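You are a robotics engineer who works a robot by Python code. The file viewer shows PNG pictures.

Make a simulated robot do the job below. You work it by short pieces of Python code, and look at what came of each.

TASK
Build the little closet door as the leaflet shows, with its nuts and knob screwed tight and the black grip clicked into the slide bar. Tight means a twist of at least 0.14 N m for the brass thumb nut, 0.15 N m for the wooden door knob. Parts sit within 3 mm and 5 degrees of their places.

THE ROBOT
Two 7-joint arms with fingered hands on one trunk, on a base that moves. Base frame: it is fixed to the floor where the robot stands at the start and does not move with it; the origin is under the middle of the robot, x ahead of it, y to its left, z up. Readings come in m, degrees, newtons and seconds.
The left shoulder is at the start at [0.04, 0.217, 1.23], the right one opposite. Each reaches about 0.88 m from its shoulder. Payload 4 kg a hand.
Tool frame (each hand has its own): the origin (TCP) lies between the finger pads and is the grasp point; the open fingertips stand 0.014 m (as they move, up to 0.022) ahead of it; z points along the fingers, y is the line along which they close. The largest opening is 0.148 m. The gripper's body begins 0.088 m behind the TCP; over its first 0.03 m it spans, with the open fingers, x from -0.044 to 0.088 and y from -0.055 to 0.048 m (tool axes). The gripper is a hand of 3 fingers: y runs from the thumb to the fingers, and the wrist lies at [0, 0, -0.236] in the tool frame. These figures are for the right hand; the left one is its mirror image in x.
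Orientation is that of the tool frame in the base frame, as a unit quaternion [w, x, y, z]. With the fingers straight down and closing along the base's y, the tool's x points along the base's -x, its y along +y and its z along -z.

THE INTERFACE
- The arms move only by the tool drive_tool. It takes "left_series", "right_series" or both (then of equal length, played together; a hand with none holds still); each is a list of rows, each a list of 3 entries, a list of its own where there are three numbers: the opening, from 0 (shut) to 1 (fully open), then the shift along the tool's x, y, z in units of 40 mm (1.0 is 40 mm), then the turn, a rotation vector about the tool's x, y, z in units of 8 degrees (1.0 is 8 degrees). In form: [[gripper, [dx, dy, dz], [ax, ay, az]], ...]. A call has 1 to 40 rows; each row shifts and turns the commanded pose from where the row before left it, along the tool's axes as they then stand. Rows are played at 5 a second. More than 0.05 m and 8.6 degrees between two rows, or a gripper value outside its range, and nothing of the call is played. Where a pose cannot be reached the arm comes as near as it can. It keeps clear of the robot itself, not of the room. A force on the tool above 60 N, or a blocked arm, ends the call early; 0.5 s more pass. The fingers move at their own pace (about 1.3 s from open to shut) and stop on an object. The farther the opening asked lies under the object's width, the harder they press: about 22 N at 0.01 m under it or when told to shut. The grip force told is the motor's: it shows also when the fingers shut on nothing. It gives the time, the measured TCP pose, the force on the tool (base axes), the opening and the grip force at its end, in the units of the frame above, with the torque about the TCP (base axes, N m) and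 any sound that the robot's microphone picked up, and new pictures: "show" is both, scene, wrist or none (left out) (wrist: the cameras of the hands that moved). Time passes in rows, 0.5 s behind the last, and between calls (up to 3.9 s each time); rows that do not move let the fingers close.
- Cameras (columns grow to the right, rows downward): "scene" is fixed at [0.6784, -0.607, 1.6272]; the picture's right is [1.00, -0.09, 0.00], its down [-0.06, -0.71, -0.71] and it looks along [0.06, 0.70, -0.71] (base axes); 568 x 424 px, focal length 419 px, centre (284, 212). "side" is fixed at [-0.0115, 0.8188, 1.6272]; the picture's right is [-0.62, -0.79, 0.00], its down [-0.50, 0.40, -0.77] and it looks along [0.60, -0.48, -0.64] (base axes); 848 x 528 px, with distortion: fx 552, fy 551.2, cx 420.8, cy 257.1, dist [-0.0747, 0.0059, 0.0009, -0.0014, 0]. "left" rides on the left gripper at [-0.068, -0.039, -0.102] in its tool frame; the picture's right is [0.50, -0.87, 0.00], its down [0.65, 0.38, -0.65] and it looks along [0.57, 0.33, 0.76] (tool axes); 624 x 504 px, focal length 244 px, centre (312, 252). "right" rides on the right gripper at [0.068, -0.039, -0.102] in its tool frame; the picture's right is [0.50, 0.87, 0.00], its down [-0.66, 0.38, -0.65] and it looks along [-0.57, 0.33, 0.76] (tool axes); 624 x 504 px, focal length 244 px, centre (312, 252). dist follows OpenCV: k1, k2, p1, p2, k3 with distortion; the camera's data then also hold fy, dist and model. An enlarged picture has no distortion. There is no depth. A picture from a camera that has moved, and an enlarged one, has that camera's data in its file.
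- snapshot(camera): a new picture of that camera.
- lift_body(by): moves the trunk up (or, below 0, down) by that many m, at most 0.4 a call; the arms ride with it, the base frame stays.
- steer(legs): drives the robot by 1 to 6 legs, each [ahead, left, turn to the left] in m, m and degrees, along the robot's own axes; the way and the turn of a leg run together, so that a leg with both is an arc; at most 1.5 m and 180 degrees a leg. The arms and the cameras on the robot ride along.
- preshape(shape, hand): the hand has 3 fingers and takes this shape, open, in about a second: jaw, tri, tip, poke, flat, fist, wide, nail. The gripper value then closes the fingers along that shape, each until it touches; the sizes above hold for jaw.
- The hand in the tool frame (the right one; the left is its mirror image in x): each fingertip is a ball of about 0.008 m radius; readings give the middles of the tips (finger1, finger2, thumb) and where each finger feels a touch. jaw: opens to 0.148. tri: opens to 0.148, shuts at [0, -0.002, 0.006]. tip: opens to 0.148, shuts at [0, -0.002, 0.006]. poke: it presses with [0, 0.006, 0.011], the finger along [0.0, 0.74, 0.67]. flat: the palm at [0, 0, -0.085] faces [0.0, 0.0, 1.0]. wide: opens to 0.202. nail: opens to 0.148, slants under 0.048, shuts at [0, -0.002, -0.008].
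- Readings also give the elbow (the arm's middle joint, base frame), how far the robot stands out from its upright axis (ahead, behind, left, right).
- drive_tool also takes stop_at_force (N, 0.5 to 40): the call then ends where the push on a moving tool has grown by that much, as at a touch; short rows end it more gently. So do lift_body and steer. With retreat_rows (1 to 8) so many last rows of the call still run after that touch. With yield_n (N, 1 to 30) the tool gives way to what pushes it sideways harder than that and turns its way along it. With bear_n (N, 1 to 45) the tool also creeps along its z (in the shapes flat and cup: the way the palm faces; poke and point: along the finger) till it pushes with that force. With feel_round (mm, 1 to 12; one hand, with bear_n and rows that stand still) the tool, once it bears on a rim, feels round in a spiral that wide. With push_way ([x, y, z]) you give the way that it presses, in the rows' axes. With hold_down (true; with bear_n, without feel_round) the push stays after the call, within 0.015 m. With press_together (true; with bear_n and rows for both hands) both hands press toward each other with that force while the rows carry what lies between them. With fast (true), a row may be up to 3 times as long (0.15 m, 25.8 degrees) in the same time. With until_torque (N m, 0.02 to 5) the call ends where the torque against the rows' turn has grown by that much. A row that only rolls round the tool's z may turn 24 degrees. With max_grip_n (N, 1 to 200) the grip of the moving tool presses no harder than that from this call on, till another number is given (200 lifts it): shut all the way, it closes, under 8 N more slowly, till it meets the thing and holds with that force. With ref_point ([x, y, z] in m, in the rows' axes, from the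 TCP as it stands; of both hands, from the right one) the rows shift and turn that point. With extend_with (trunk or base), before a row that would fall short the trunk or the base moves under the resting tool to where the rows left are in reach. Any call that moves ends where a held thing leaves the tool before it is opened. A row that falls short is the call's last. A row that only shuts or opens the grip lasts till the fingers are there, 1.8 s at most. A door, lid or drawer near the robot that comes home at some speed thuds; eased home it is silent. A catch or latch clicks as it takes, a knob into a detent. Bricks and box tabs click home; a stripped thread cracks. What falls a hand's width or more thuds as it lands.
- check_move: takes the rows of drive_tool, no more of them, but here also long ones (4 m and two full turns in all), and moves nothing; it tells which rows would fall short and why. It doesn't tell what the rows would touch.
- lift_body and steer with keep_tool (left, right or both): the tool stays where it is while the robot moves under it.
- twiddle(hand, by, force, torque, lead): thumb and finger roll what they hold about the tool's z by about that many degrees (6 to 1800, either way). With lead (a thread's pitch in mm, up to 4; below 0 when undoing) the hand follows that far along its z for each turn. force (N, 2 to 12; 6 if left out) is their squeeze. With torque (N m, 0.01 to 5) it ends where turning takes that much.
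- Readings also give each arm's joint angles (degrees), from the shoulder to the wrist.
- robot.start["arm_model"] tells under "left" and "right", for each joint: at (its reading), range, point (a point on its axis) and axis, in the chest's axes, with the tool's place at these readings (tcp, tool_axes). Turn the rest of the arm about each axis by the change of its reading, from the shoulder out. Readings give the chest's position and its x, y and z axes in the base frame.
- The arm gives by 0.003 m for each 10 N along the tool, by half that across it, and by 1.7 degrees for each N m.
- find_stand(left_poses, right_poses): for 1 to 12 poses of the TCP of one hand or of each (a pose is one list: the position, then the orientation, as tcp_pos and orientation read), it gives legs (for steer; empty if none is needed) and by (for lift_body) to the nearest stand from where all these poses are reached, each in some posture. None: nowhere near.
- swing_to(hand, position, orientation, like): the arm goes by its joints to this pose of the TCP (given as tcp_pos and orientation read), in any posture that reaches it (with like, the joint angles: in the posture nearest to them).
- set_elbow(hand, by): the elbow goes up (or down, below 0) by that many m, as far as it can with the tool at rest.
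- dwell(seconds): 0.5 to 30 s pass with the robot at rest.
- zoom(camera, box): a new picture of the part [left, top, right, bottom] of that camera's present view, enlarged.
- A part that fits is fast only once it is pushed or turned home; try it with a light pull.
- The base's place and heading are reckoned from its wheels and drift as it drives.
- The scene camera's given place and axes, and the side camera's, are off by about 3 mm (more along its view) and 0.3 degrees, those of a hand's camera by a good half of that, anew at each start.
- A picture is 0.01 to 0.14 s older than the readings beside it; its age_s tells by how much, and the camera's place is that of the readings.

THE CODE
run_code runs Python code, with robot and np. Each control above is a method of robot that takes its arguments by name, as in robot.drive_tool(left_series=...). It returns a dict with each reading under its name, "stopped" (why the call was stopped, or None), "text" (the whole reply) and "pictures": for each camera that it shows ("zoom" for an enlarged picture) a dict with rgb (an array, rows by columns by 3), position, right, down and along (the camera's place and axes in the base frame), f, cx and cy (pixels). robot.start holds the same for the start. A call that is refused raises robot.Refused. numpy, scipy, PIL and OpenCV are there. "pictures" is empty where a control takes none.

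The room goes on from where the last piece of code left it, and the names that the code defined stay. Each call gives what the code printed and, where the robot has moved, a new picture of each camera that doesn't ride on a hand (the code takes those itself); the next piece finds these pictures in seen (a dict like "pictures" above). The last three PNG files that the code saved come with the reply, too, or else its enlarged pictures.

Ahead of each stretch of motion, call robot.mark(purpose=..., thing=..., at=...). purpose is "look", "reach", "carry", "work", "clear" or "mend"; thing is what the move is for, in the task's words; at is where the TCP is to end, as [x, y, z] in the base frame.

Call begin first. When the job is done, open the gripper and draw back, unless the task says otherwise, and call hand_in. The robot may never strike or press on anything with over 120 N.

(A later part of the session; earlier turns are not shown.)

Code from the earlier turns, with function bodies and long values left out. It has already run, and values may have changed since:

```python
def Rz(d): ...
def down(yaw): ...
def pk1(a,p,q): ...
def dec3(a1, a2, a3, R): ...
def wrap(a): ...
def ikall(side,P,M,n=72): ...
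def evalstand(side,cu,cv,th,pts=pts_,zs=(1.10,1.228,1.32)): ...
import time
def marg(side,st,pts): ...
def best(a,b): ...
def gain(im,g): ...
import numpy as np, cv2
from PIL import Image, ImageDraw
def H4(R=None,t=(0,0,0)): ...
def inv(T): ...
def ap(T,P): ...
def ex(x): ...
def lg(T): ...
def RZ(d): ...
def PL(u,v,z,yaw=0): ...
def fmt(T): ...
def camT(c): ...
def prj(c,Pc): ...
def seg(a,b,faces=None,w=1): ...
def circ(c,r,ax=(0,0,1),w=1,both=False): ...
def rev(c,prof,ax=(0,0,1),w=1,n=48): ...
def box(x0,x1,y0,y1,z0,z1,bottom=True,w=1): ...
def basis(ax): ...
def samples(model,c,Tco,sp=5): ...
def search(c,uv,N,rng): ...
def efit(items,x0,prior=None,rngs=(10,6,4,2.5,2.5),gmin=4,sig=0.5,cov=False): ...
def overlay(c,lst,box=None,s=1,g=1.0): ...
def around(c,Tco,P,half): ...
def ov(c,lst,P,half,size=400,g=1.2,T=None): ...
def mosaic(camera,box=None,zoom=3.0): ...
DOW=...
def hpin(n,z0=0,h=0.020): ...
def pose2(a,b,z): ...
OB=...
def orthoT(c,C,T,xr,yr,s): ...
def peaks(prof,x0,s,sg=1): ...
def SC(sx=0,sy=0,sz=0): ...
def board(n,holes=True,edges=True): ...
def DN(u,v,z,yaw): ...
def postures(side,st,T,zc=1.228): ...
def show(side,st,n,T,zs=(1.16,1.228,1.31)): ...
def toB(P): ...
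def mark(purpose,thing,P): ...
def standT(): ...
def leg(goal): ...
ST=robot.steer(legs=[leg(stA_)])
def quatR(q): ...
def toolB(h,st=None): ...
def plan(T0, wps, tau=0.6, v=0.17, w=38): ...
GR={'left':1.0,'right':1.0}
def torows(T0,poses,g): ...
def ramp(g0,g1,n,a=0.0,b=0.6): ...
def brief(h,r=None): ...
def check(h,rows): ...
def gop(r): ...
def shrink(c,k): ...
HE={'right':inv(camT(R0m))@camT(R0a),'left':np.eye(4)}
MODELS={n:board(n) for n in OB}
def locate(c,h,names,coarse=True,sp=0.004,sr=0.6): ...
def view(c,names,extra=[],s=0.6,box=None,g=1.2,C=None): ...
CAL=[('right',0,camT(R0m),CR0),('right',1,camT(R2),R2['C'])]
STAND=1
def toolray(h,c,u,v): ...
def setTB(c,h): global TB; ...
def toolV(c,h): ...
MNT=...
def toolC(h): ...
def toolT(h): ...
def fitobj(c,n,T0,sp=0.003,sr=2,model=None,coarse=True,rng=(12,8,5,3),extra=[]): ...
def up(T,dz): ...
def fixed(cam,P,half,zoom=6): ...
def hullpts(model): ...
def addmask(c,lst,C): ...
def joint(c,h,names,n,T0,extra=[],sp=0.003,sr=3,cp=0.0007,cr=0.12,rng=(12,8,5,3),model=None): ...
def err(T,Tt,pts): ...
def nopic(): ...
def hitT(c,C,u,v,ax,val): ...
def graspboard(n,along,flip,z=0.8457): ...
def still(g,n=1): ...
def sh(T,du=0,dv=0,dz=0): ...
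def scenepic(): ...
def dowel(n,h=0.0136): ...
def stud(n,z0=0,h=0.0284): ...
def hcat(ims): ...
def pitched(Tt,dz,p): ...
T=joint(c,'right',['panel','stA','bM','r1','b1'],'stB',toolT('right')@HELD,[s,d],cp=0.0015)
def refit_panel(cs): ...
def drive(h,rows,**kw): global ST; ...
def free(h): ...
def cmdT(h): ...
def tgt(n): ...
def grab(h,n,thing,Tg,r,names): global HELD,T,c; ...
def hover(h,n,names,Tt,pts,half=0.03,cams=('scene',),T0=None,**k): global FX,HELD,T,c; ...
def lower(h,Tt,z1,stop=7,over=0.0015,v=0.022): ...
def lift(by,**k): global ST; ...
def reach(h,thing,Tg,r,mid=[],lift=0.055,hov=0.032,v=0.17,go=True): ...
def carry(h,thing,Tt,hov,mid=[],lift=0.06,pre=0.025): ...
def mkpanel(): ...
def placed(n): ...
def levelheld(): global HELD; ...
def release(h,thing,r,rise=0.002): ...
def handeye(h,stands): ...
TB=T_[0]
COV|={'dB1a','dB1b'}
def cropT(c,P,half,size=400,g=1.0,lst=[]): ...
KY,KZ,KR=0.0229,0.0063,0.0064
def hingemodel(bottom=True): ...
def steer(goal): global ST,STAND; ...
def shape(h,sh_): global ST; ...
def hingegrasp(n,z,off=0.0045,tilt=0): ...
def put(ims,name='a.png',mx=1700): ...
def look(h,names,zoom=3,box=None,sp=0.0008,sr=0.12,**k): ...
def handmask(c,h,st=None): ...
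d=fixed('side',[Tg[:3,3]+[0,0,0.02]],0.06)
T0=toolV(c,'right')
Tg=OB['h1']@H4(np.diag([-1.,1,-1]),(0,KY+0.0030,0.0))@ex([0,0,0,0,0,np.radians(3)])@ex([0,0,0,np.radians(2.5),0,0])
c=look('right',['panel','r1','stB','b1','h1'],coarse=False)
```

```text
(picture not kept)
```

```python
drive('right',still(0.0),max_grip_n=7); print(ST['right_fingertips'])
HELD=inv(toolV(c,'right'))@OB['h1']
hover('right','h1',['panel','r1','stB','b1'],OB['h1'],[(0,KY,KZ)],cams=('side','scene'),T0=OB['h1'],sr=(8,3,4))
def closeup(n,P=(0,0,0),half=0.045,g=1.7):
    put([cropT(q,ap(T,P),half,520,g,[(MODELS[n],T)]) for q in [c]+FX])
closeup('h1',(0,0.008,0))
```

```text
right t=136.0 stop: None | TCP [154.8 117.6 831.6] yaw -177.9 zdir [ 0.043  0.001 -0.999] | F [-1.5 -0.2  1.9] M [-0.02 -0.    0.02] | gap 0.0124 gf 0.0 | q [84, 30, -105, 68, -115, 84, 54]
    right_mean force: [-0.21, 0.03, 1.39] || right_touch: [[0.0091, -0.0014, -0.0056], [-0.0078, -0.0017, -0.0052], [-0.0002, -0.0127, -0.0041]] || right joints allow a turn about the tool's z of: [140.0, -230.0]
[[0.0094, 0.0052, -0.0081], [-0.008, 0.0052, -0.0088], [0.0002, -0.0195, -0.0083]]
h1 [181.77 115.80 836.27]mm yaw 94.29 ry 0.99 rx -1.03 n 392 inl 0.61 med 0.76 sd [0.09 0.09 0.1 ] [0.35 0.26 0.14] | cam shift [-0.19  0.3  -1.38] [ 0.1   0.04 -0.06]
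   at (0, 0.0229, 0.0063) off [-0.02 -3.65  5.66]
in tool [2.69 -27.94 -4.48]mm yaw 177.74 ry -0.72 rx -178.75
at 136 s; pictures: scene, side, a.png
```

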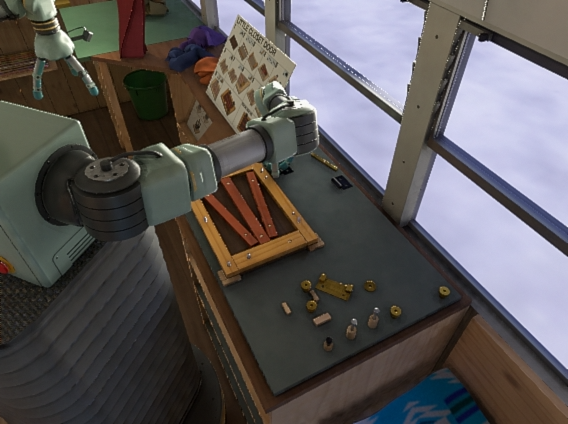

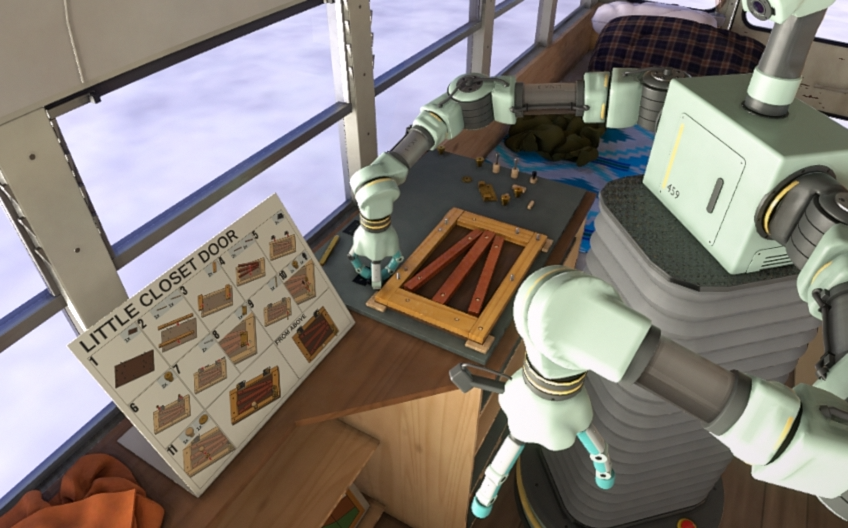

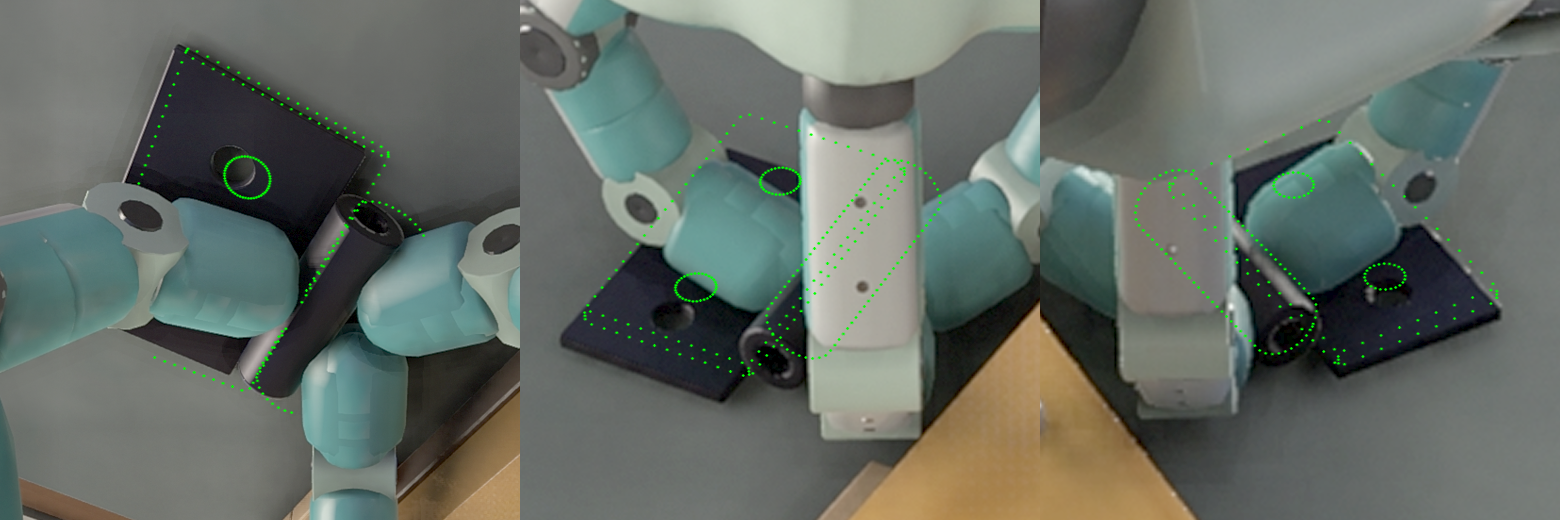

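```python
_D=np.random.RandomState(0).randn(150,3); _D/=np.linalg.norm(_D,axis=1)[:,None]
def handgeo(h,st=None):
    st=st or ST; out=[]; z=np.array([0,0,1.])
    for t in np.array(st[h+'_fingertips']):
        r=np.hypot(*t[:2]); e=np.r_[t[:2]/r,0]
        if st[h+'_shape']=='nail' and r<0.04: J=[t+0.002*e-0.001*z,e*(r+0.018)-0.018*z,e*(0.0655-0.12*max(0,0.045-r))-0.046*z,e*0.036-0.088*z]; rs=[0.0105,0.0125,0.0135,0.0125]
        else: J=[t-0.004*z,e*(0.74*r+0.0163)+(t[2]-0.0195)*z,e*(0.0655-0.12*max(0,0.066-r))-0.045*z,e*0.036-0.088*z]; rs=[0.0115,0.0125,0.0135,0.0125]
        out+=[np.vstack([J[j]+_D*rs[j] for j in (i,i+1)]) for i in range(3)]
    return out
def fxmask(q,h,Ttool):
    m=np.zeros(q['rgb'].shape[:2],np.uint8); sx=1 if h=='right' else -1
    G=handgeo(h)+[np.vstack([_D*[.052,.052,.025]+[0,0,-.108],_D*.04+[0,0,-.16]]),np.vstack([_D*.04+[0,0,-.16],_D*.055+[0,0,-.25]]),np.vstack([_D*.016+[sx*.075,-.043,-.112],_D*.01+[sx*.03,-.02,-.13]])]
    for V in G: cv2.fillConvexPoly(m,cv2.convexHull(np.clip(prj(q,ap(inv(q['C'])@Ttool,V)),-9000,9000).astype(np.int32)),1)
    q['mask']=m>0; return q
def score(T,model,views,rng=1.5):
    s=0;n=0
    for q in views:
        P,uv,N,W,I=samples(model,q,inv(q['C'])@T)
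        if len(P): d_,g=search(q,uv,N,rng); s+=np.sum(W*np.clip(g/10,0,1)*(np.abs(d_)<1.2)); n+=W.sum()
    return s/max(n,1)
def multifit(model,T0,views,sp,sr,N=14,seed=0):
    rs=np.random.RandomState(seed); sp=np.broadcast_to(sp,3); sr=np.radians(np.broadcast_to(sr,3)); sig=np.r_[sp,sr]; out=[]
    sm=[shrink(q,3) if q['f']<1500 else shrink(q,1) for q in views]
    for q,q0 in zip(sm,views): q['C']=q0['C']
    for i in range(N):
        x=rs.randn(6)*sig*(0.8 if i else 0)
        x,info=efit([(q,model,(lambda x,q=q: inv(q['C'])@T0@ex(x))) for q in sm],x,lambda x: x/sig*3,(7,4,2.5),gmin=3)
        out.append((score(T0@ex(x),model,sm),x))
    out.sort(key=lambda o:-o[0]); print('scores',np.round([o[0] for o in out[:6]],2)); return T0@ex(out[0][1])
def measure(h,n,names,T0,sp,sr,cams=('side','scene'),N=12,Tt=None,pts=[],P=(0,0,0),half=0.045,g=1.6,zoom=3,pic=True):
    global c,T,HELD,FX
    c=mosaic(h,None,zoom); handmask(c,h); C0=TB@camT(c)@HE[h]
    cm=addmask(c,[(MODELS[n],T0)],C0); locate(cm,h,names,sp=0.0008,sr=0.12,coarse=False); c['C']=cm['C']
    FX=[fxmask(fixed(q,ap(T0,hullpts(MODELS[n])),0.02),h,toolV(c,h)) for q in cams]
    T=multifit(MODELS[n],T0,[c]+FX,sp,sr,N) if N else T0
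    T=joint(c,h,names,n,T,FX,cp=0.0008,sp=0.002,sr=np.minimum(sr,4),rng=None)
    if Tt is not None: err(T,Tt,pts)
    HELD=inv(toolV(c,h))@T; print('tool',fmt(toolV(c,h)),'| in tool',fmt(HELD))
    if pic: closeup(n,P,half,g)
t0=time.time()
T=OB['h1']@PL(0,-0.003,0)
measure('right','h1',['panel','r1','stB','b1'],T,(0.001,0.002,0.001),(3,1,3),P=(0,0.008,0)); print(time.time()-t0)
```

```text
locate: cam shift [ 0.96 -0.32 -0.29] rot [ 0.03 -0.04  0.01] n 128 inl 0.9 med 0.38 sd [0.24 0.16 0.42] [0.066 0.073 0.06 ]
scores [0.88 0.86 0.85 0.85 0.85 0.85]
h1 [184.63 118.59 830.22]mm yaw 92.43 ry -0.15 rx -0.23 n 411 inl 0.74 med 0.55 sd [0.1  0.07 0.08] [0.26 0.27 0.12] | cam shift [ 0.14  0.1  -1.32] [ 0.11  0.09 -0.06]
tool [154.19 117.30 830.78]mm yaw -87.94 ry -0.17 rx -177.77 | in tool [-0.20 -30.42 1.75]mm yaw 179.64 ry 0.33 rx -177.99
12.959605693817139
at 136 s; pictures: a.png
```

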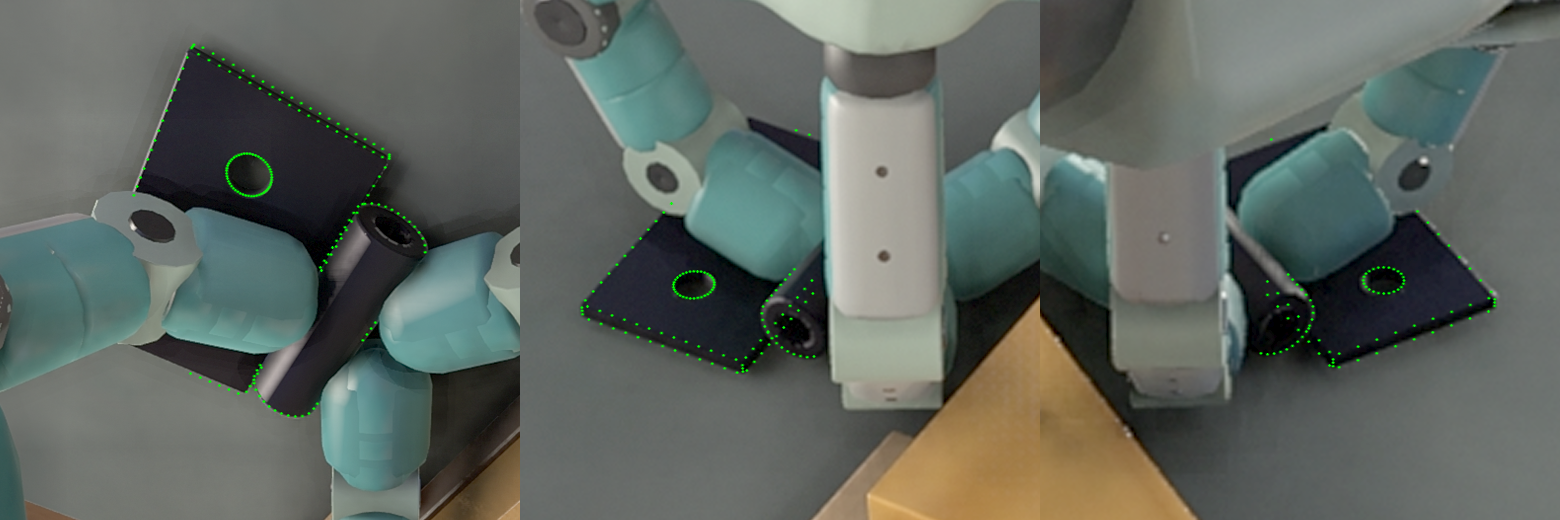

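```python
Tt=OB['stB']@PL(0.095,0,0,180); print(fmt(Tt))
mark('carry','hinge',(Tt@inv(HELD))[:3,3])
T0=toolV(c,'right'); drive('right',still(0.0,2)+torows(T0,plan(T0,[(sh(T0,0.002,0,0.018),0.03)],tau=0.2),0.0)); print(ST['right_fingertips'])
measure('right','h1',['panel','r1','stB','b1'],toolT('right')@HELD,(0.001,0.002,0.002),(8,2,2),P=(0,0.008,0))
```

```text
[105.65 94.96 852.46]mm yaw -90.03 ry -0.04 rx -0.12
right t=137.9 stop: None | TCP [157.4 116.3 848.7] yaw -177.9 zdir [ 0.04   0.001 -0.999] | F [ 0.8  0.3 -0.2] M [-0.02  0.01  0.  ] | gap 0.0086 gf 7.1 | q [86, 31, -105, 69, -115, 86, 54]
    right_touch: [-, -, [0.0, -0.0133, -0.0064]] || right joints allow a turn about the tool's z of: [140.0, -220.0]
[[0.0064, 0.0038, -0.0082], [-0.006, 0.0049, -0.0078], [-0.0001, -0.0184, -0.0083]]
locate: cam shift [-0.05  0.45 -0.25] rot [ 0.05 -0.07  0.04] n 132 inl 0.82 med 0.26 sd [0.24 0.18 0.46] [0.064 0.066 0.049]
scores [0.75 0.72 0.71 0.71 0.69 0.68]
h1 [187.81 118.36 846.98]mm yaw 93.47 ry 1.37 rx -0.10 n 390 inl 0.73 med 0.51 sd [0.1  0.07 0.09] [0.28 0.26 0.12] | cam shift [-0.82  0.91 -1.41] [ 0.11  0.06 -0.01]
tool [156.87 117.02 848.36]mm yaw -87.94 ry -0.14 rx -177.82 | in tool [-0.23 -30.90 2.56]mm yaw 178.54 ry -1.18 rx -177.92
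at 138 s; pictures: scene, side, a.png
```

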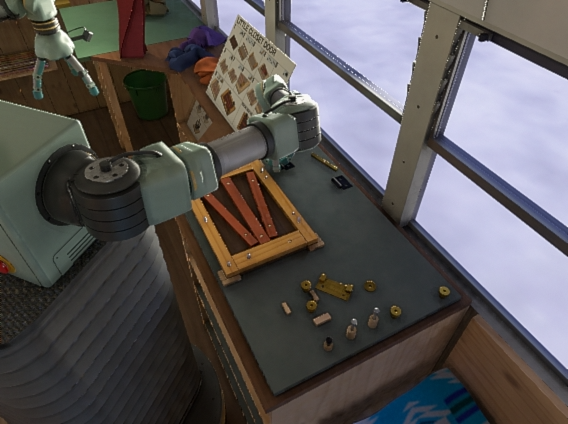

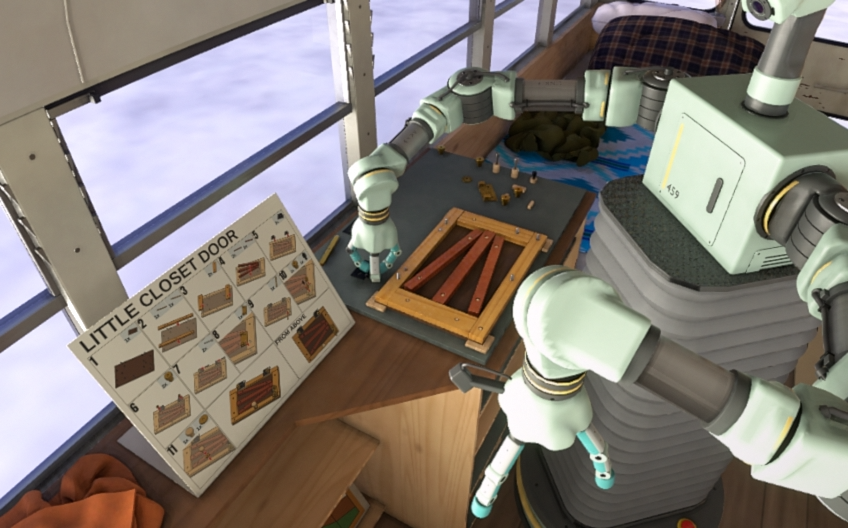

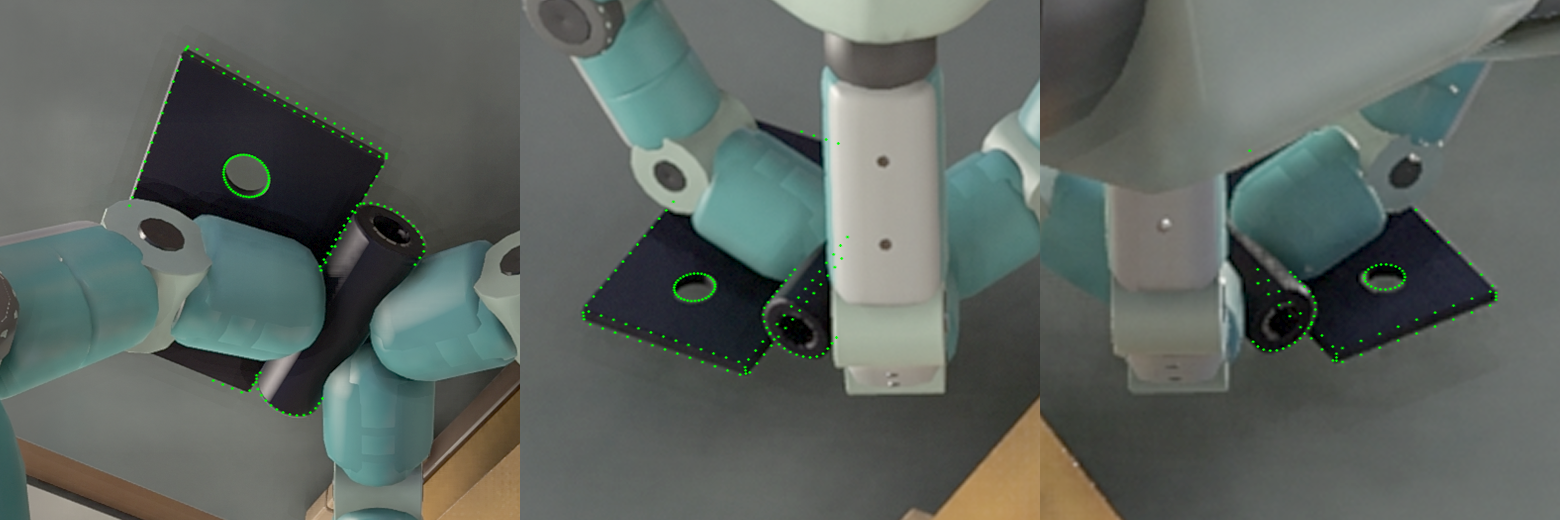

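```python
def spin(T,deg,P=None):
    o=T.copy(); o[:3,:3]=RZ(deg)@T[:3,:3]
    if P is not None: o[:3,3]=P
    return o
free('right'); T0=toolV(c,'right'); Tg=Tt@inv(HELD); print(fmt(Tg))
Pm_=(T0[:3,3]+Tg[:3,3])/2; Pm_[2]=0.888
ps=plan(T0,[(spin(T0,12,[T0[0,3],T0[1,3],0.882]),0.06),spin(T0,88,Pm_),spin(up(Tg,0.033),-10),(up(Tg,0.020),0.04)],w=40); rows=torows(T0,ps,0.0); print(len(rows)); k=check('right',rows)
assert 'every row is in reach' in k['text']
drive('right',rows); print(ST['right_fingertips'])
ALL=['panel','r1','r2','stB','stA','b1','b2','bM']
HP_=[(-.015,0,0),(.015,0,0)]
measure('right','h1',ALL,toolT('right')@HELD,(0.001,0.002,0.002),(6,2,2),P=(0,0.008,-0.005),Tt=Tt,pts=HP_)
```

```text
[136.62 94.44 853.84]mm yaw 88.55 ry 1.27 rx -177.83
27
check: every row is in reach
right fingertips at the last pose, as now bent (base frame): [[0.731, 0.328, 0.885], [0.737, 0.316, 0.885], [0.713, 0.313, 0.886]]
right t=143.8 stop: None | TCP [137.   93.6 874.4] yaw -1.5 zdir [-0.031 -0.018 -0.999] | F [-0.2  0.6 -0.1] M [ 0.01 -0.02 -0.05] | gap 0.0086 gf 7.0 | q [95, 33, -117, 76, -101, 81, -121]
    right_touch: [-, -, [0.001, -0.013, -0.0057]] || right joints allow a turn about the tool's z of: [300.0, -50.0]
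[[0.0064, 0.0038, -0.0082], [-0.006, 0.0049, -0.0078], [-0.0001, -0.0184, -0.0083]]
locate: cam shift [-0.26 -0.84  1.2 ] rot [ 0.43 -0.14 -0.2 ] n 369 inl 0.62 med 0.78 sd [0.12 0.08 0.17] [0.044 0.042 0.04 ]
scores [0.75 0.73 0.72 0.71 0.7  0.7 ]
h1 [105.79 95.29 871.89]mm yaw -90.35 ry 1.36 rx 0.36 n 705 inl 0.6 med 0.73 sd [0.08 0.05 0.09] [0.3  0.21 0.13] | cam shift [ 0.05  0.31 -0.1 ] [ 0.25  0.09 -0.13]
   at (-0.015, 0, 0) off [ 0.22  0.33 19.79]
   at (0.015, 0, 0) off [ 0.05  0.34 19.06]
tool [136.99 95.06 874.41]mm yaw 88.41 ry 0.88 rx -178.03 | in tool [-0.60 -31.09 3.60]mm yaw 178.68 ry -2.19 rx -177.65
at 144 s; pictures: scene, side, a.png
```

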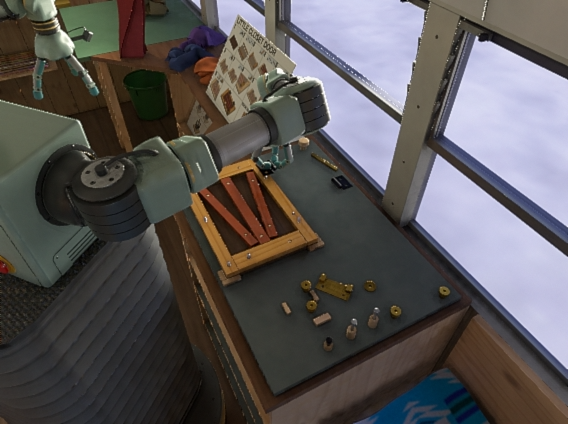

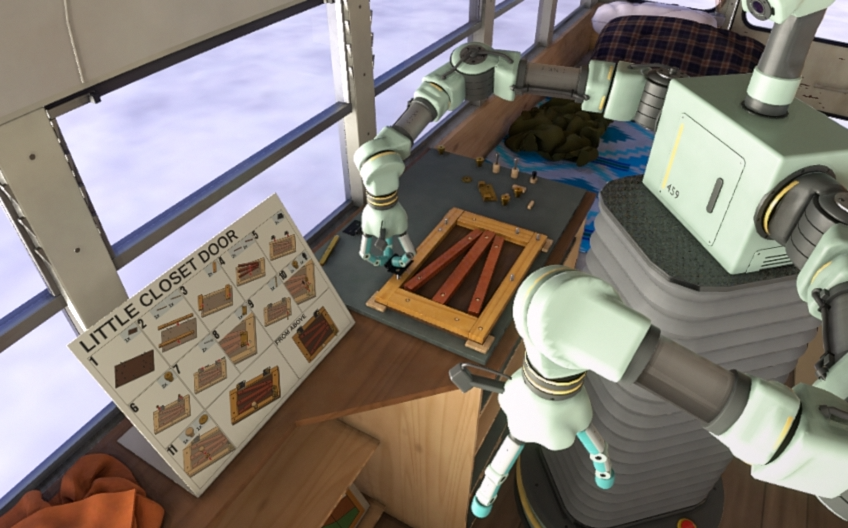

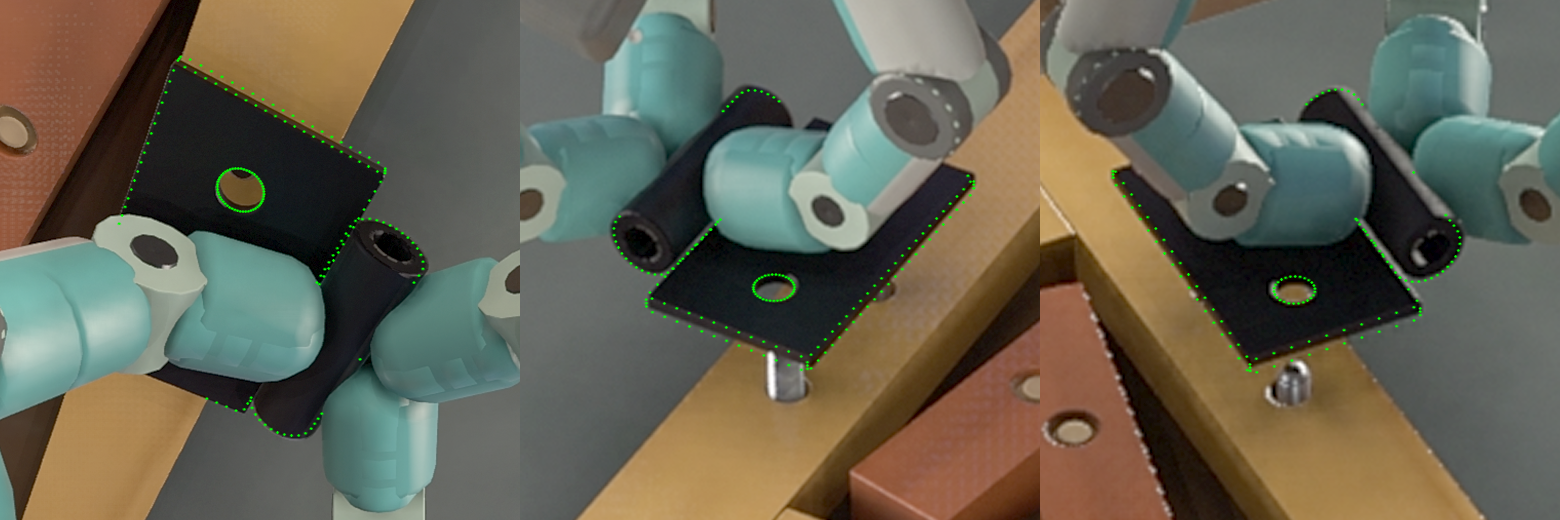

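```python
def doorviews():
    P=[(a,b,.85) for a in (-.12,.13) for b in (-.18,.18)]
    return [fxmask(fixed(q,P,0.02),'right',toolT('right')) for q in ('scene','side')]
def refit_door(V,names=ALL,occ=[]):
    V=[addmask(q,occ,q['C']) for q in V]
    tops=[circ((DOW[n][0]/1e3,DOW[n][1]/1e3,0.0136),0.0028) for n in DOW]
    for q in V:
        x,info=efit([(q,MODELS['panel']+tops,(lambda x,q=q: inv(q['C'])@OB['panel']@PL(x[0],x[1],0,np.degrees(x[2]))))],np.zeros(3),None,(3,2,2)); print(np.round(x*[1e3,1e3,57.3],2),info['inl'])
    x,info=efit([(q,MODELS['panel']+tops,(lambda x,q=q: inv(q['C'])@OB['panel']@ex([x[0],x[1],x[3],0,0,x[2]]))) for q in V],np.zeros(4),None,(3,2,2))
    OB['panel']=OB['panel']@ex([x[0],x[1],x[3],0,0,x[2]]); print('panel',fmt(OB['panel']),info['inl'],info['med'])
    for n in names:
        if n=='panel': continue
        x,info=efit([(q,MODELS[n],(lambda x,q=q: inv(q['C'])@OB[n]@ex(x))) for q in V],np.zeros(6),lambda x: x/np.array([.001,.001,.001,.003,.005,.01]),(3,2,2)); OB[n]=OB[n]@ex(x); print(n,fmt(OB[n]),info['inl'])
V=doorviews(); refit_door(V,occ=[(MODELS['h1'],T)])
nopic()
```

```text
[-0.06 -0.06  0.  ] 0.96
[-0.24 -0.26 -0.04] 0.93
panel [-0.37 -0.50 838.51]mm yaw -0.02 ry 0.00 rx 0.00 0.95 0.23
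r1 [-0.56 157.43 852.78]mm yaw -179.86 ry 0.01 rx 0.17 0.97
r2 [-0.62 -157.92 852.80]mm yaw 0.17 ry 0.00 rx -0.07 0.96
stB [104.69 0.07 852.78]mm yaw 90.36 ry 0.06 rx 0.20 0.99
stA [-105.45 0.38 852.80]mm yaw 90.04 ry -0.40 rx 0.02 0.95
b1 [49.82 -0.14 852.70]mm yaw 79.05 ry 0.02 rx 0.08 0.95
b2 [-50.05 -1.08 852.77]mm yaw 100.92 ry 0.02 rx 0.03 0.99
bM [0.33 -0.74 852.75]mm yaw 89.98 ry -0.00 rx 0.01 0.97
at 144 s; pictures: z.png
```

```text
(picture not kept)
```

```python
ZS=0.0142
Tt=OB['panel']@PL(0.105,0.095,ZS,-90); err(T,Tt,HP_)
def lower(h,Tt,z1,stop=7,over=0.0015,v=0.022):
    free(h); T0=toolV(c,h); Hi=inv(HELD)
    ps=plan(T0,[(up(Tt,z1)@Hi,0.015),(up(Tt,-over)@Hi,v)],tau=0.2,w=9)
    drive(h,torows(T0,ps,GR[h]),stop_at_force=stop); print(ST[h+'_fingertips'])
lower('right',Tt,0.0165,stop=3,over=0.001,v=0.012)
measure('right','h1',ALL,toolT('right')@HELD,(0.001,0.002,0.002),(6,2,2),P=(0,0.008,-0.005),Tt=Tt,pts=HP_,N=6)
```

```text
at (-0.015, 0, 0) off [ 1.22  0.82 19.53]
   at (0.015, 0, 0) off [ 1.05  0.83 18.82]
right t=146.2 stop: None | TCP [135.4  92.7 854.9] yaw -1.0 zdir [-0.04  -0.041 -0.998] | F [-0.7 -0.   0.8] M [0.03 0.01 0.01] | gap 0.0085 gf 6.8 | q [92, 31, -117, 73, -101, 81, -123]
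    right_touch: [-, -, [-0.0006, -0.0123, -0.0049]] || right joints allow a turn about the tool's z of: [300.0, -50.0]
[[0.0064, 0.0038, -0.0082], [-0.006, 0.0049, -0.0078], [-0.0001, -0.0184, -0.0083]]
locate: cam shift [ 0.41  0.06 -0.57] rot [-0.06  0.04 -0.  ] n 299 inl 0.78 med 0.45 sd [0.1  0.09 0.16] [0.044 0.038 0.034]
scores [0.72 0.72 0.71 0.71 0.62 0.41]
h1 [103.73 94.48 853.31]mm yaw -89.97 ry 1.33 rx -1.58 n 689 inl 0.7 med 0.62 sd [0.08 0.05 0.09] [0.29 0.25 0.12] | cam shift [1.1  1.22 0.11] [0.01 0.11 0.02]
   at (-0.015, 0, 0) off [-0.94  0.    0.94]
   at (0.015, 0, 0) off [-0.92  0.01  0.25]
tool [135.00 93.99 854.57]mm yaw 89.03 ry 2.38 rx -177.38 | in tool [0.01 -31.18 2.70]mm yaw 178.83 ry -3.66 rx -178.91
at 146 s; pictures: scene, side, a.png
```

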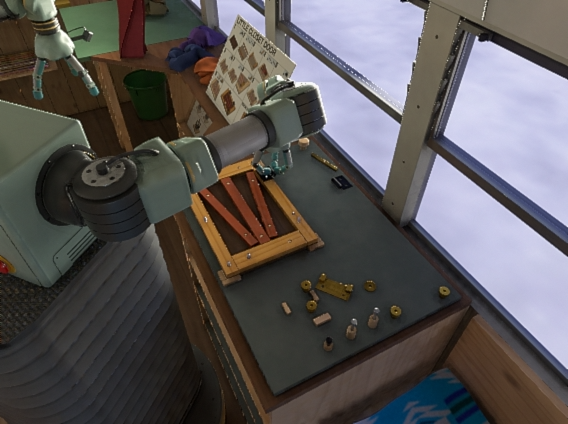

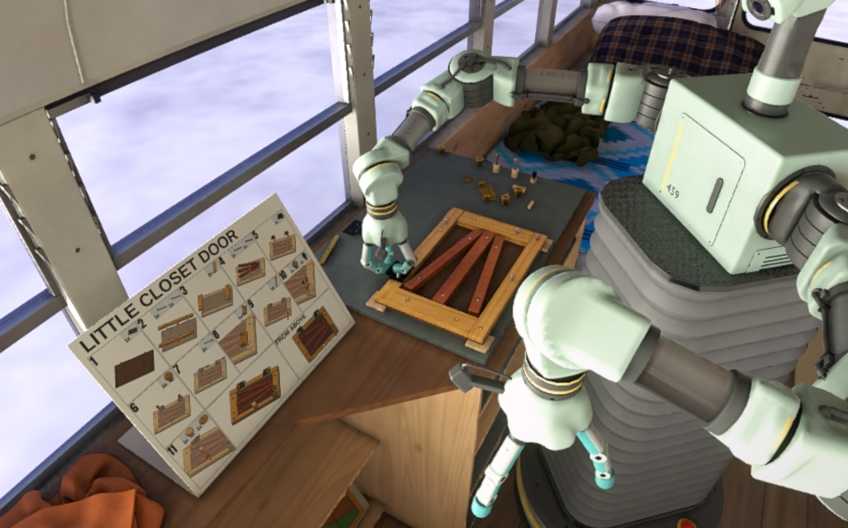

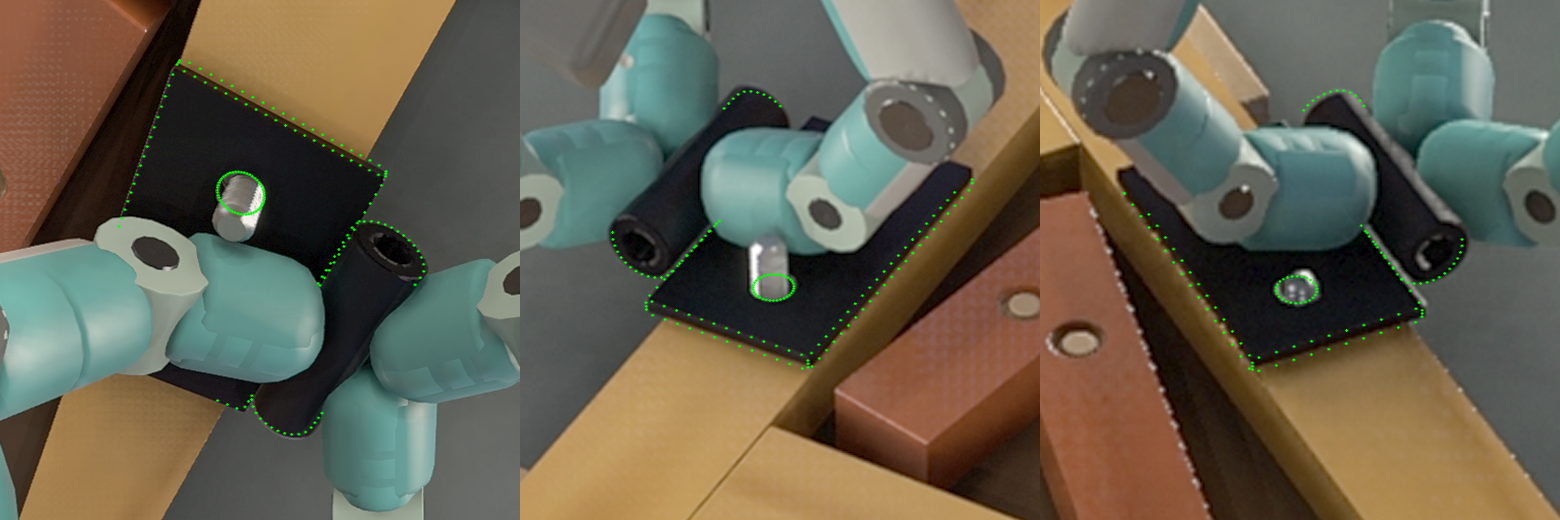

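```python
def gp(gap): return gap/0.148
mark('clear','hinge',toolT('right')[:3,3]); drive('right',still(gp(0.022),2),max_grip_n=200)
OB['h1']=Tt.copy()
Tg=OB['h2']@H4(np.diag([-1.,1,-1]),(0,KY+0.0062,0.0))@ex([0,0,0,np.radians(2.5),0,0]); print(fmt(Tg))
T0=cmdT('right')
ps=plan(T0,[(up(T0,0.035),0.06),DN(0.21,0.04,0.905,270),spin(up(Tg,0.05),12),(up(Tg,0.025),0.06)],w=41); rows=torows(T0,ps,ramp(GR['right'],gp(0.030),len(ps),0.3,0.6)); print(len(rows)); k=check('right',rows)
assert 'every row is in reach' in k['text']
mark('reach','hinge',Tg[:3,3]); drive('right',rows); print(ST['right_fingertips'])
V=doorviews(); OB['h1']=fitobj(V[0],'h1',OB['h1'],sp=0.001,sr=1,coarse=False,extra=[V[1]])
c=look('right',ALL+['h1','h2'],coarse=False); print(fmt(toolV(c,'right')))
put([view(c,ALL+['h1','h2'],s=0.4,g=1.5)]+[cropT(q,OB['h1'][:3,3],0.045,500,1.6,[(MODELS['h1'],OB['h1'])]) for q in V])
```

```text
right t=147.3 stop: None | TCP [135.3  92.5 854.8] yaw -1.1 zdir [-0.042 -0.042 -0.998] | F [ 0.1 -0.5  0.2] M [-0.03 -0.01  0.03] | gap 0.0226 gf 0.0 | q [92, 31, -117, 73, -101, 81, -123]
    right_mean force: [-0.09, -0.13, -0.1] || right joints allow a turn about the tool's z of: [300.0, -50.0]
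[274.97 -14.72 830.20]mm yaw -89.38 ry 0.00 rx -177.50
29
check: every row is in reach
right fingertips at the last pose, as now bent (base frame): [[0.896, 0.253, 0.866], [0.882, 0.284, 0.866], [0.916, 0.28, 0.867]]
right t=153.7 stop: None | TCP [275.5 -16.7 854.1] yaw -179.2 zdir [ 0.048  0.001 -0.999] | F [ 0.9  0.8 -0.5] M [-0.01 -0.03 -0.02] | gap 0.0287 gf 0.0 | q [86, 42, -107, 56, -107, 83, 30]
    right joints allow a turn about the tool's z of: [150.0, -200.0]
[[0.0189, 0.0111, -0.0077], [-0.019, 0.0112, -0.0077], [0.001, -0.023, -0.0081]]
h1 [104.83 94.28 853.22]mm yaw -90.10 ry 0.60 rx 0.07 n 229 inl 0.73 med 0.53 sd [0.1  0.08 0.11] [0.32 0.22 0.2 ]
locate: cam shift [ 0.06  0.2  -0.24] rot [ 0.08  0.01 -0.02] n 288 inl 0.65 med 0.67 sd [0.11 0.12 0.13] [0.036 0.042 0.018]
[275.24 -14.84 855.05]mm yaw -89.21 ry 0.03 rx -177.36
at 154 s; pictures: scene, side, a.png
```

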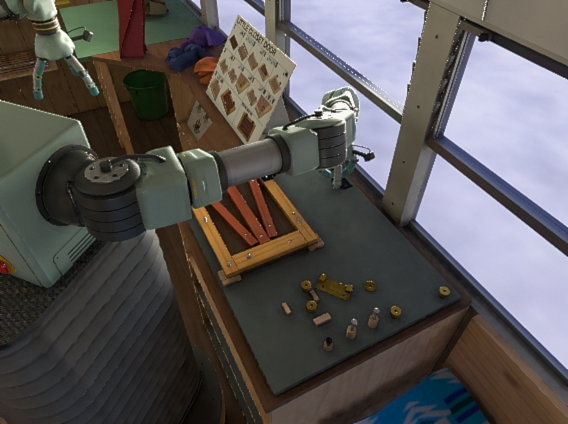

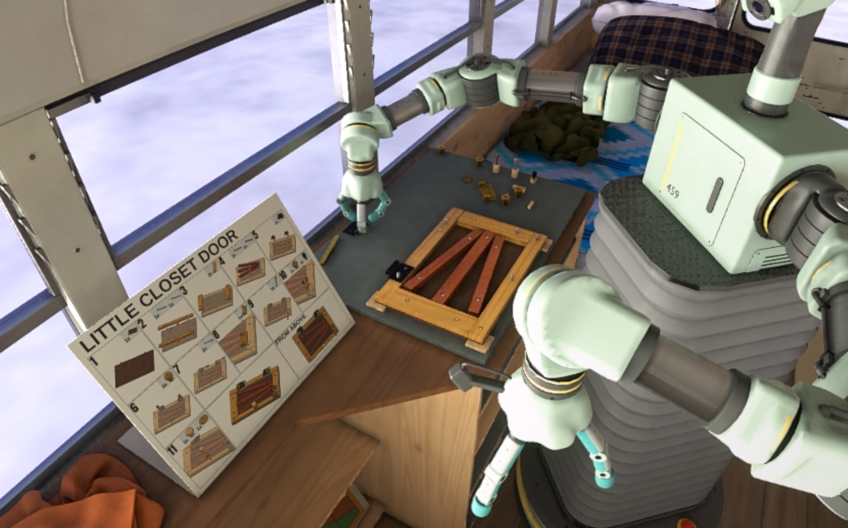

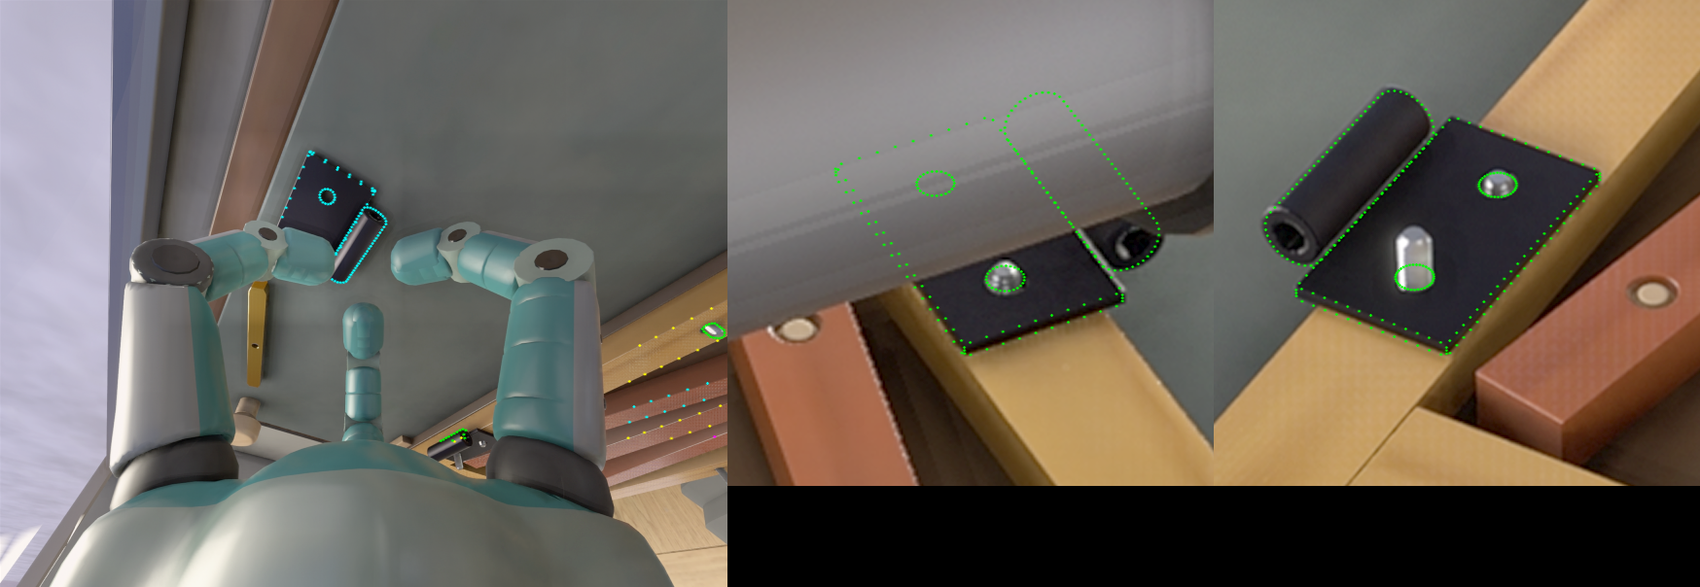

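```python
COV|={'pH1x'}; mkpanel(); ALL+=['h1']
free('right'); T0=toolV(c,'right')
drive('right',torows(T0,plan(T0,[(up(Tg,0.005),0.025),(up(Tg,-0.0015),0.008)],tau=0.2,w=8),GR['right']),stop_at_force=2.2); print(fmt(toolT('right')))
drive('right',still(0.0,3),max_grip_n=7); print(ST['right_fingertips'])
measure('right','h2',ALL,OB['h2']@PL(0,-0.001,0),(0.001,0.002,0.001),(3,1,2),P=(0,0.008,0),N=8)
```

```text
right t=156.5 stop: stopped in row 10 (right hand): the force on the tool changed by as much as was asked; the commanded pose now lies on the row's line, as far along as the tool got | TCP [274.5 -15.5 830.2] yaw -179.2 zdir [ 0.045  0.001 -0.999] | F [-0.4 -0.6  1.7] M [ 0.04 -0.07 -0.02] | gap 0.0294 gf 0.0 | q [83, 41, -106, 53, -107, 81, 30]
    right_touch: [-, -, [0.0005, -0.0193, -0.0013]] || right joints allow a turn about the tool's z of: [150.0, -200.0] || stopped in row 10 (right hand): the force on the tool changed by as much as was asked; the commanded pose now lies on the row's line, as far along as the tool got
[274.36 -15.35 830.36]mm yaw -89.28 ry -0.07 rx -177.35
right t=158.1 stop: None | TCP [274.2 -15.6 830.5] yaw -179.2 zdir [ 0.045  0.001 -0.999] | F [-1.1 -0.5  2.9] M [ 0.01 -0.01 -0.03] | gap 0.0101 gf 6.9 | q [83, 41, -106, 53, -107, 81, 30]
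    right_mean force: [-0.41, -0.19, 2.19] || right_touch: [[0.0033, 0.0019, -0.0036], -, [0.0002, -0.0144, -0.0054]] || right joints allow a turn about the tool's z of: [150.0, -200.0]
[[0.0076, 0.0037, -0.0079], [-0.0076, 0.0039, -0.0078], [-0.0005, -0.0188, -0.0084]]
locate: cam shift [-0.59 -0.16  0.29] rot [-0.04 -0.05  0.01] n 30 inl 0.67 med 0.86 sd [0.7  0.6  0.68] [0.098 0.112 0.106]
scores [0.86 0.83 0.83 0.83 0.82 0.82]
h2 [305.24 -14.77 830.05]mm yaw 90.66 ry 0.85 rx 0.34 n 261 inl 0.77 med 0.48 sd [0.13 0.1  0.09] [0.32 0.27 0.16] | cam shift [-0.    1.02 -0.38] [ 0.03  0.14 -0.03]
tool [273.90 -14.42 830.41]mm yaw -89.30 ry -0.05 rx -177.51 | in tool [0.73 -31.29 1.72]mm yaw -179.99 ry -0.80 rx -177.18
at 158 s; pictures: scene, side, a.png
```

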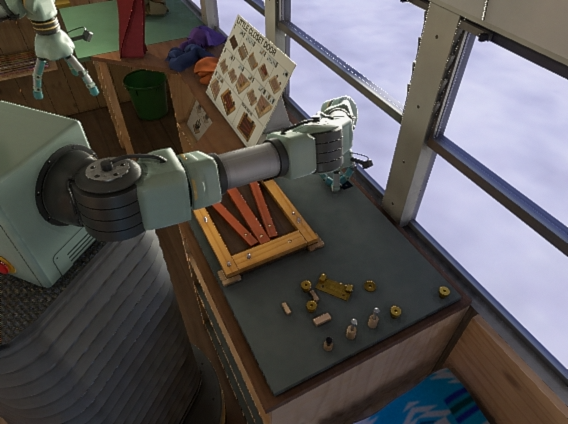

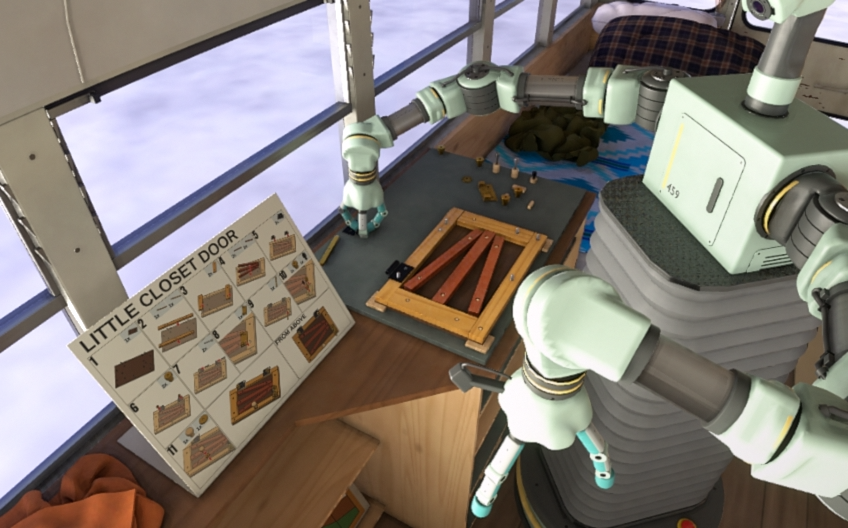

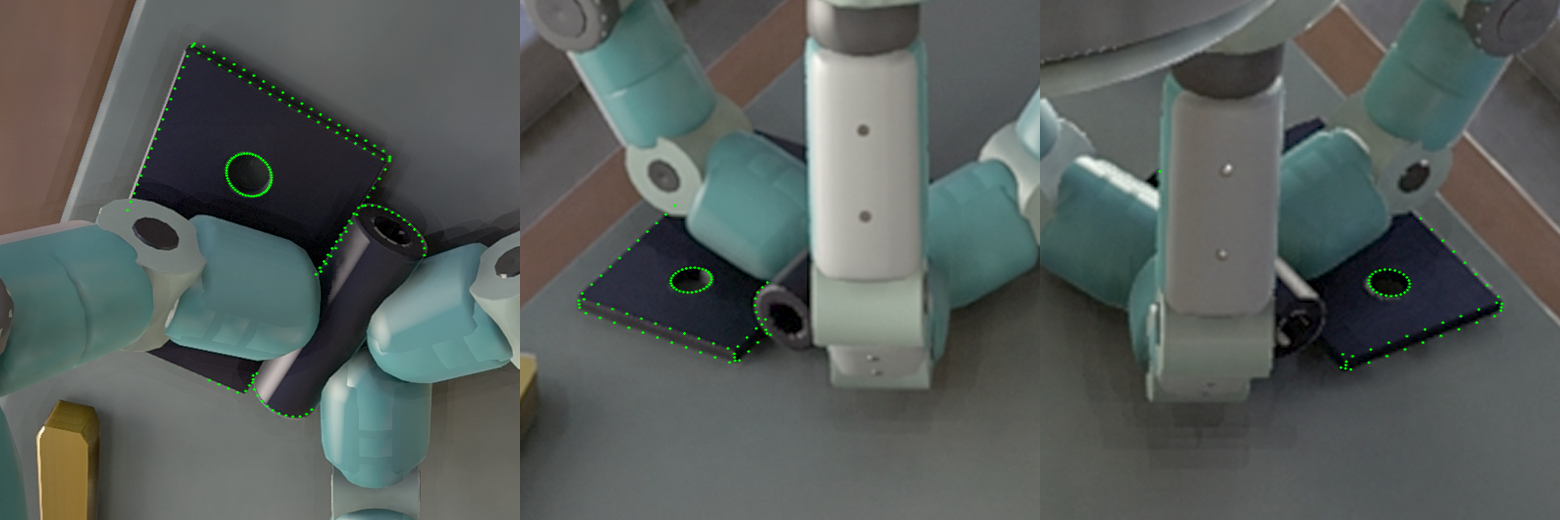

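```python
Tt=OB['panel']@PL(0.105,-0.095,ZS,-90)
free('right'); T0=toolV(c,'right'); Tg=Tt@inv(HELD)
ps=plan(T0,[(up(T0,0.015),0.035),(spin(sh(T0,-0.04,-0.01,0.045),20),0.1),spin(T0,95,[0.185,-0.06,0.888]),spin(up(Tg,0.034),-10),(up(Tg,0.021),0.04)],w=41); rows=torows(T0,ps,0.0); print(len(rows)); k=check('right',rows)
assert 'every row is in reach' in k['text']
mark('carry','hinge',Tg[:3,3]); drive('right',rows); print(ST['right_fingertips'])
measure('right','h2',ALL,toolT('right')@HELD,(0.001,0.002,0.002),(6,2,2),P=(0,0.008,-0.005),Tt=Tt,pts=HP_)
```

```text
28
check: every row is in reach
right fingertips at the last pose, as now bent (base frame): [[0.804, 0.152, 0.885], [0.809, 0.139, 0.885], [0.785, 0.137, 0.887]]
right t=164.4 stop: None | TCP [134.9 -97.8 873.8] yaw -0.2 zdir [-0.053 -0.014 -0.998] | F [ 0.1 -0.3 -1.3] M [ 0.01 -0.01 -0.03] | gap 0.0083 gf 7.1 | q [100, 61, -123, 101, -109, 79, -125]
    right_touch: [[0.0025, 0.0017, -0.0031], -, [0.0005, -0.0136, -0.0066]] || right joints allow a turn about the tool's z of: [300.0, -50.0]
[[0.0076, 0.0037, -0.0079], [-0.0071, 0.0039, -0.0081], [-0.0001, -0.0183, -0.0086]]
locate: cam shift [0.29 0.14 0.52] rot [-0.01 -0.04 -0.16] n 269 inl 0.84 med 0.34 sd [0.11 0.13 0.13] [0.05  0.043 0.035]
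scores [0.74 0.73 0.72 0.71 0.71 0.71]
h2 [103.97 -96.87 871.38]mm yaw -88.27 ry 1.39 rx -0.70 n 564 inl 0.71 med 0.44 sd [0.08 0.06 0.09] [0.31 0.21 0.14] | cam shift [0.31 0.08 0.33] [-0.03 -0.01 -0.17]
   at (-0.015, 0, 0) off [-1.09 -1.35 19.03]
   at (0.015, 0, 0) off [-0.17 -1.32 18.3 ]
tool [135.25 -96.69 873.63]mm yaw 89.79 ry 0.76 rx -176.92 | in tool [-0.26 -31.12 3.93]mm yaw 177.94 ry -2.04 rx -177.60
at 164 s; pictures: scene, side, a.png
```

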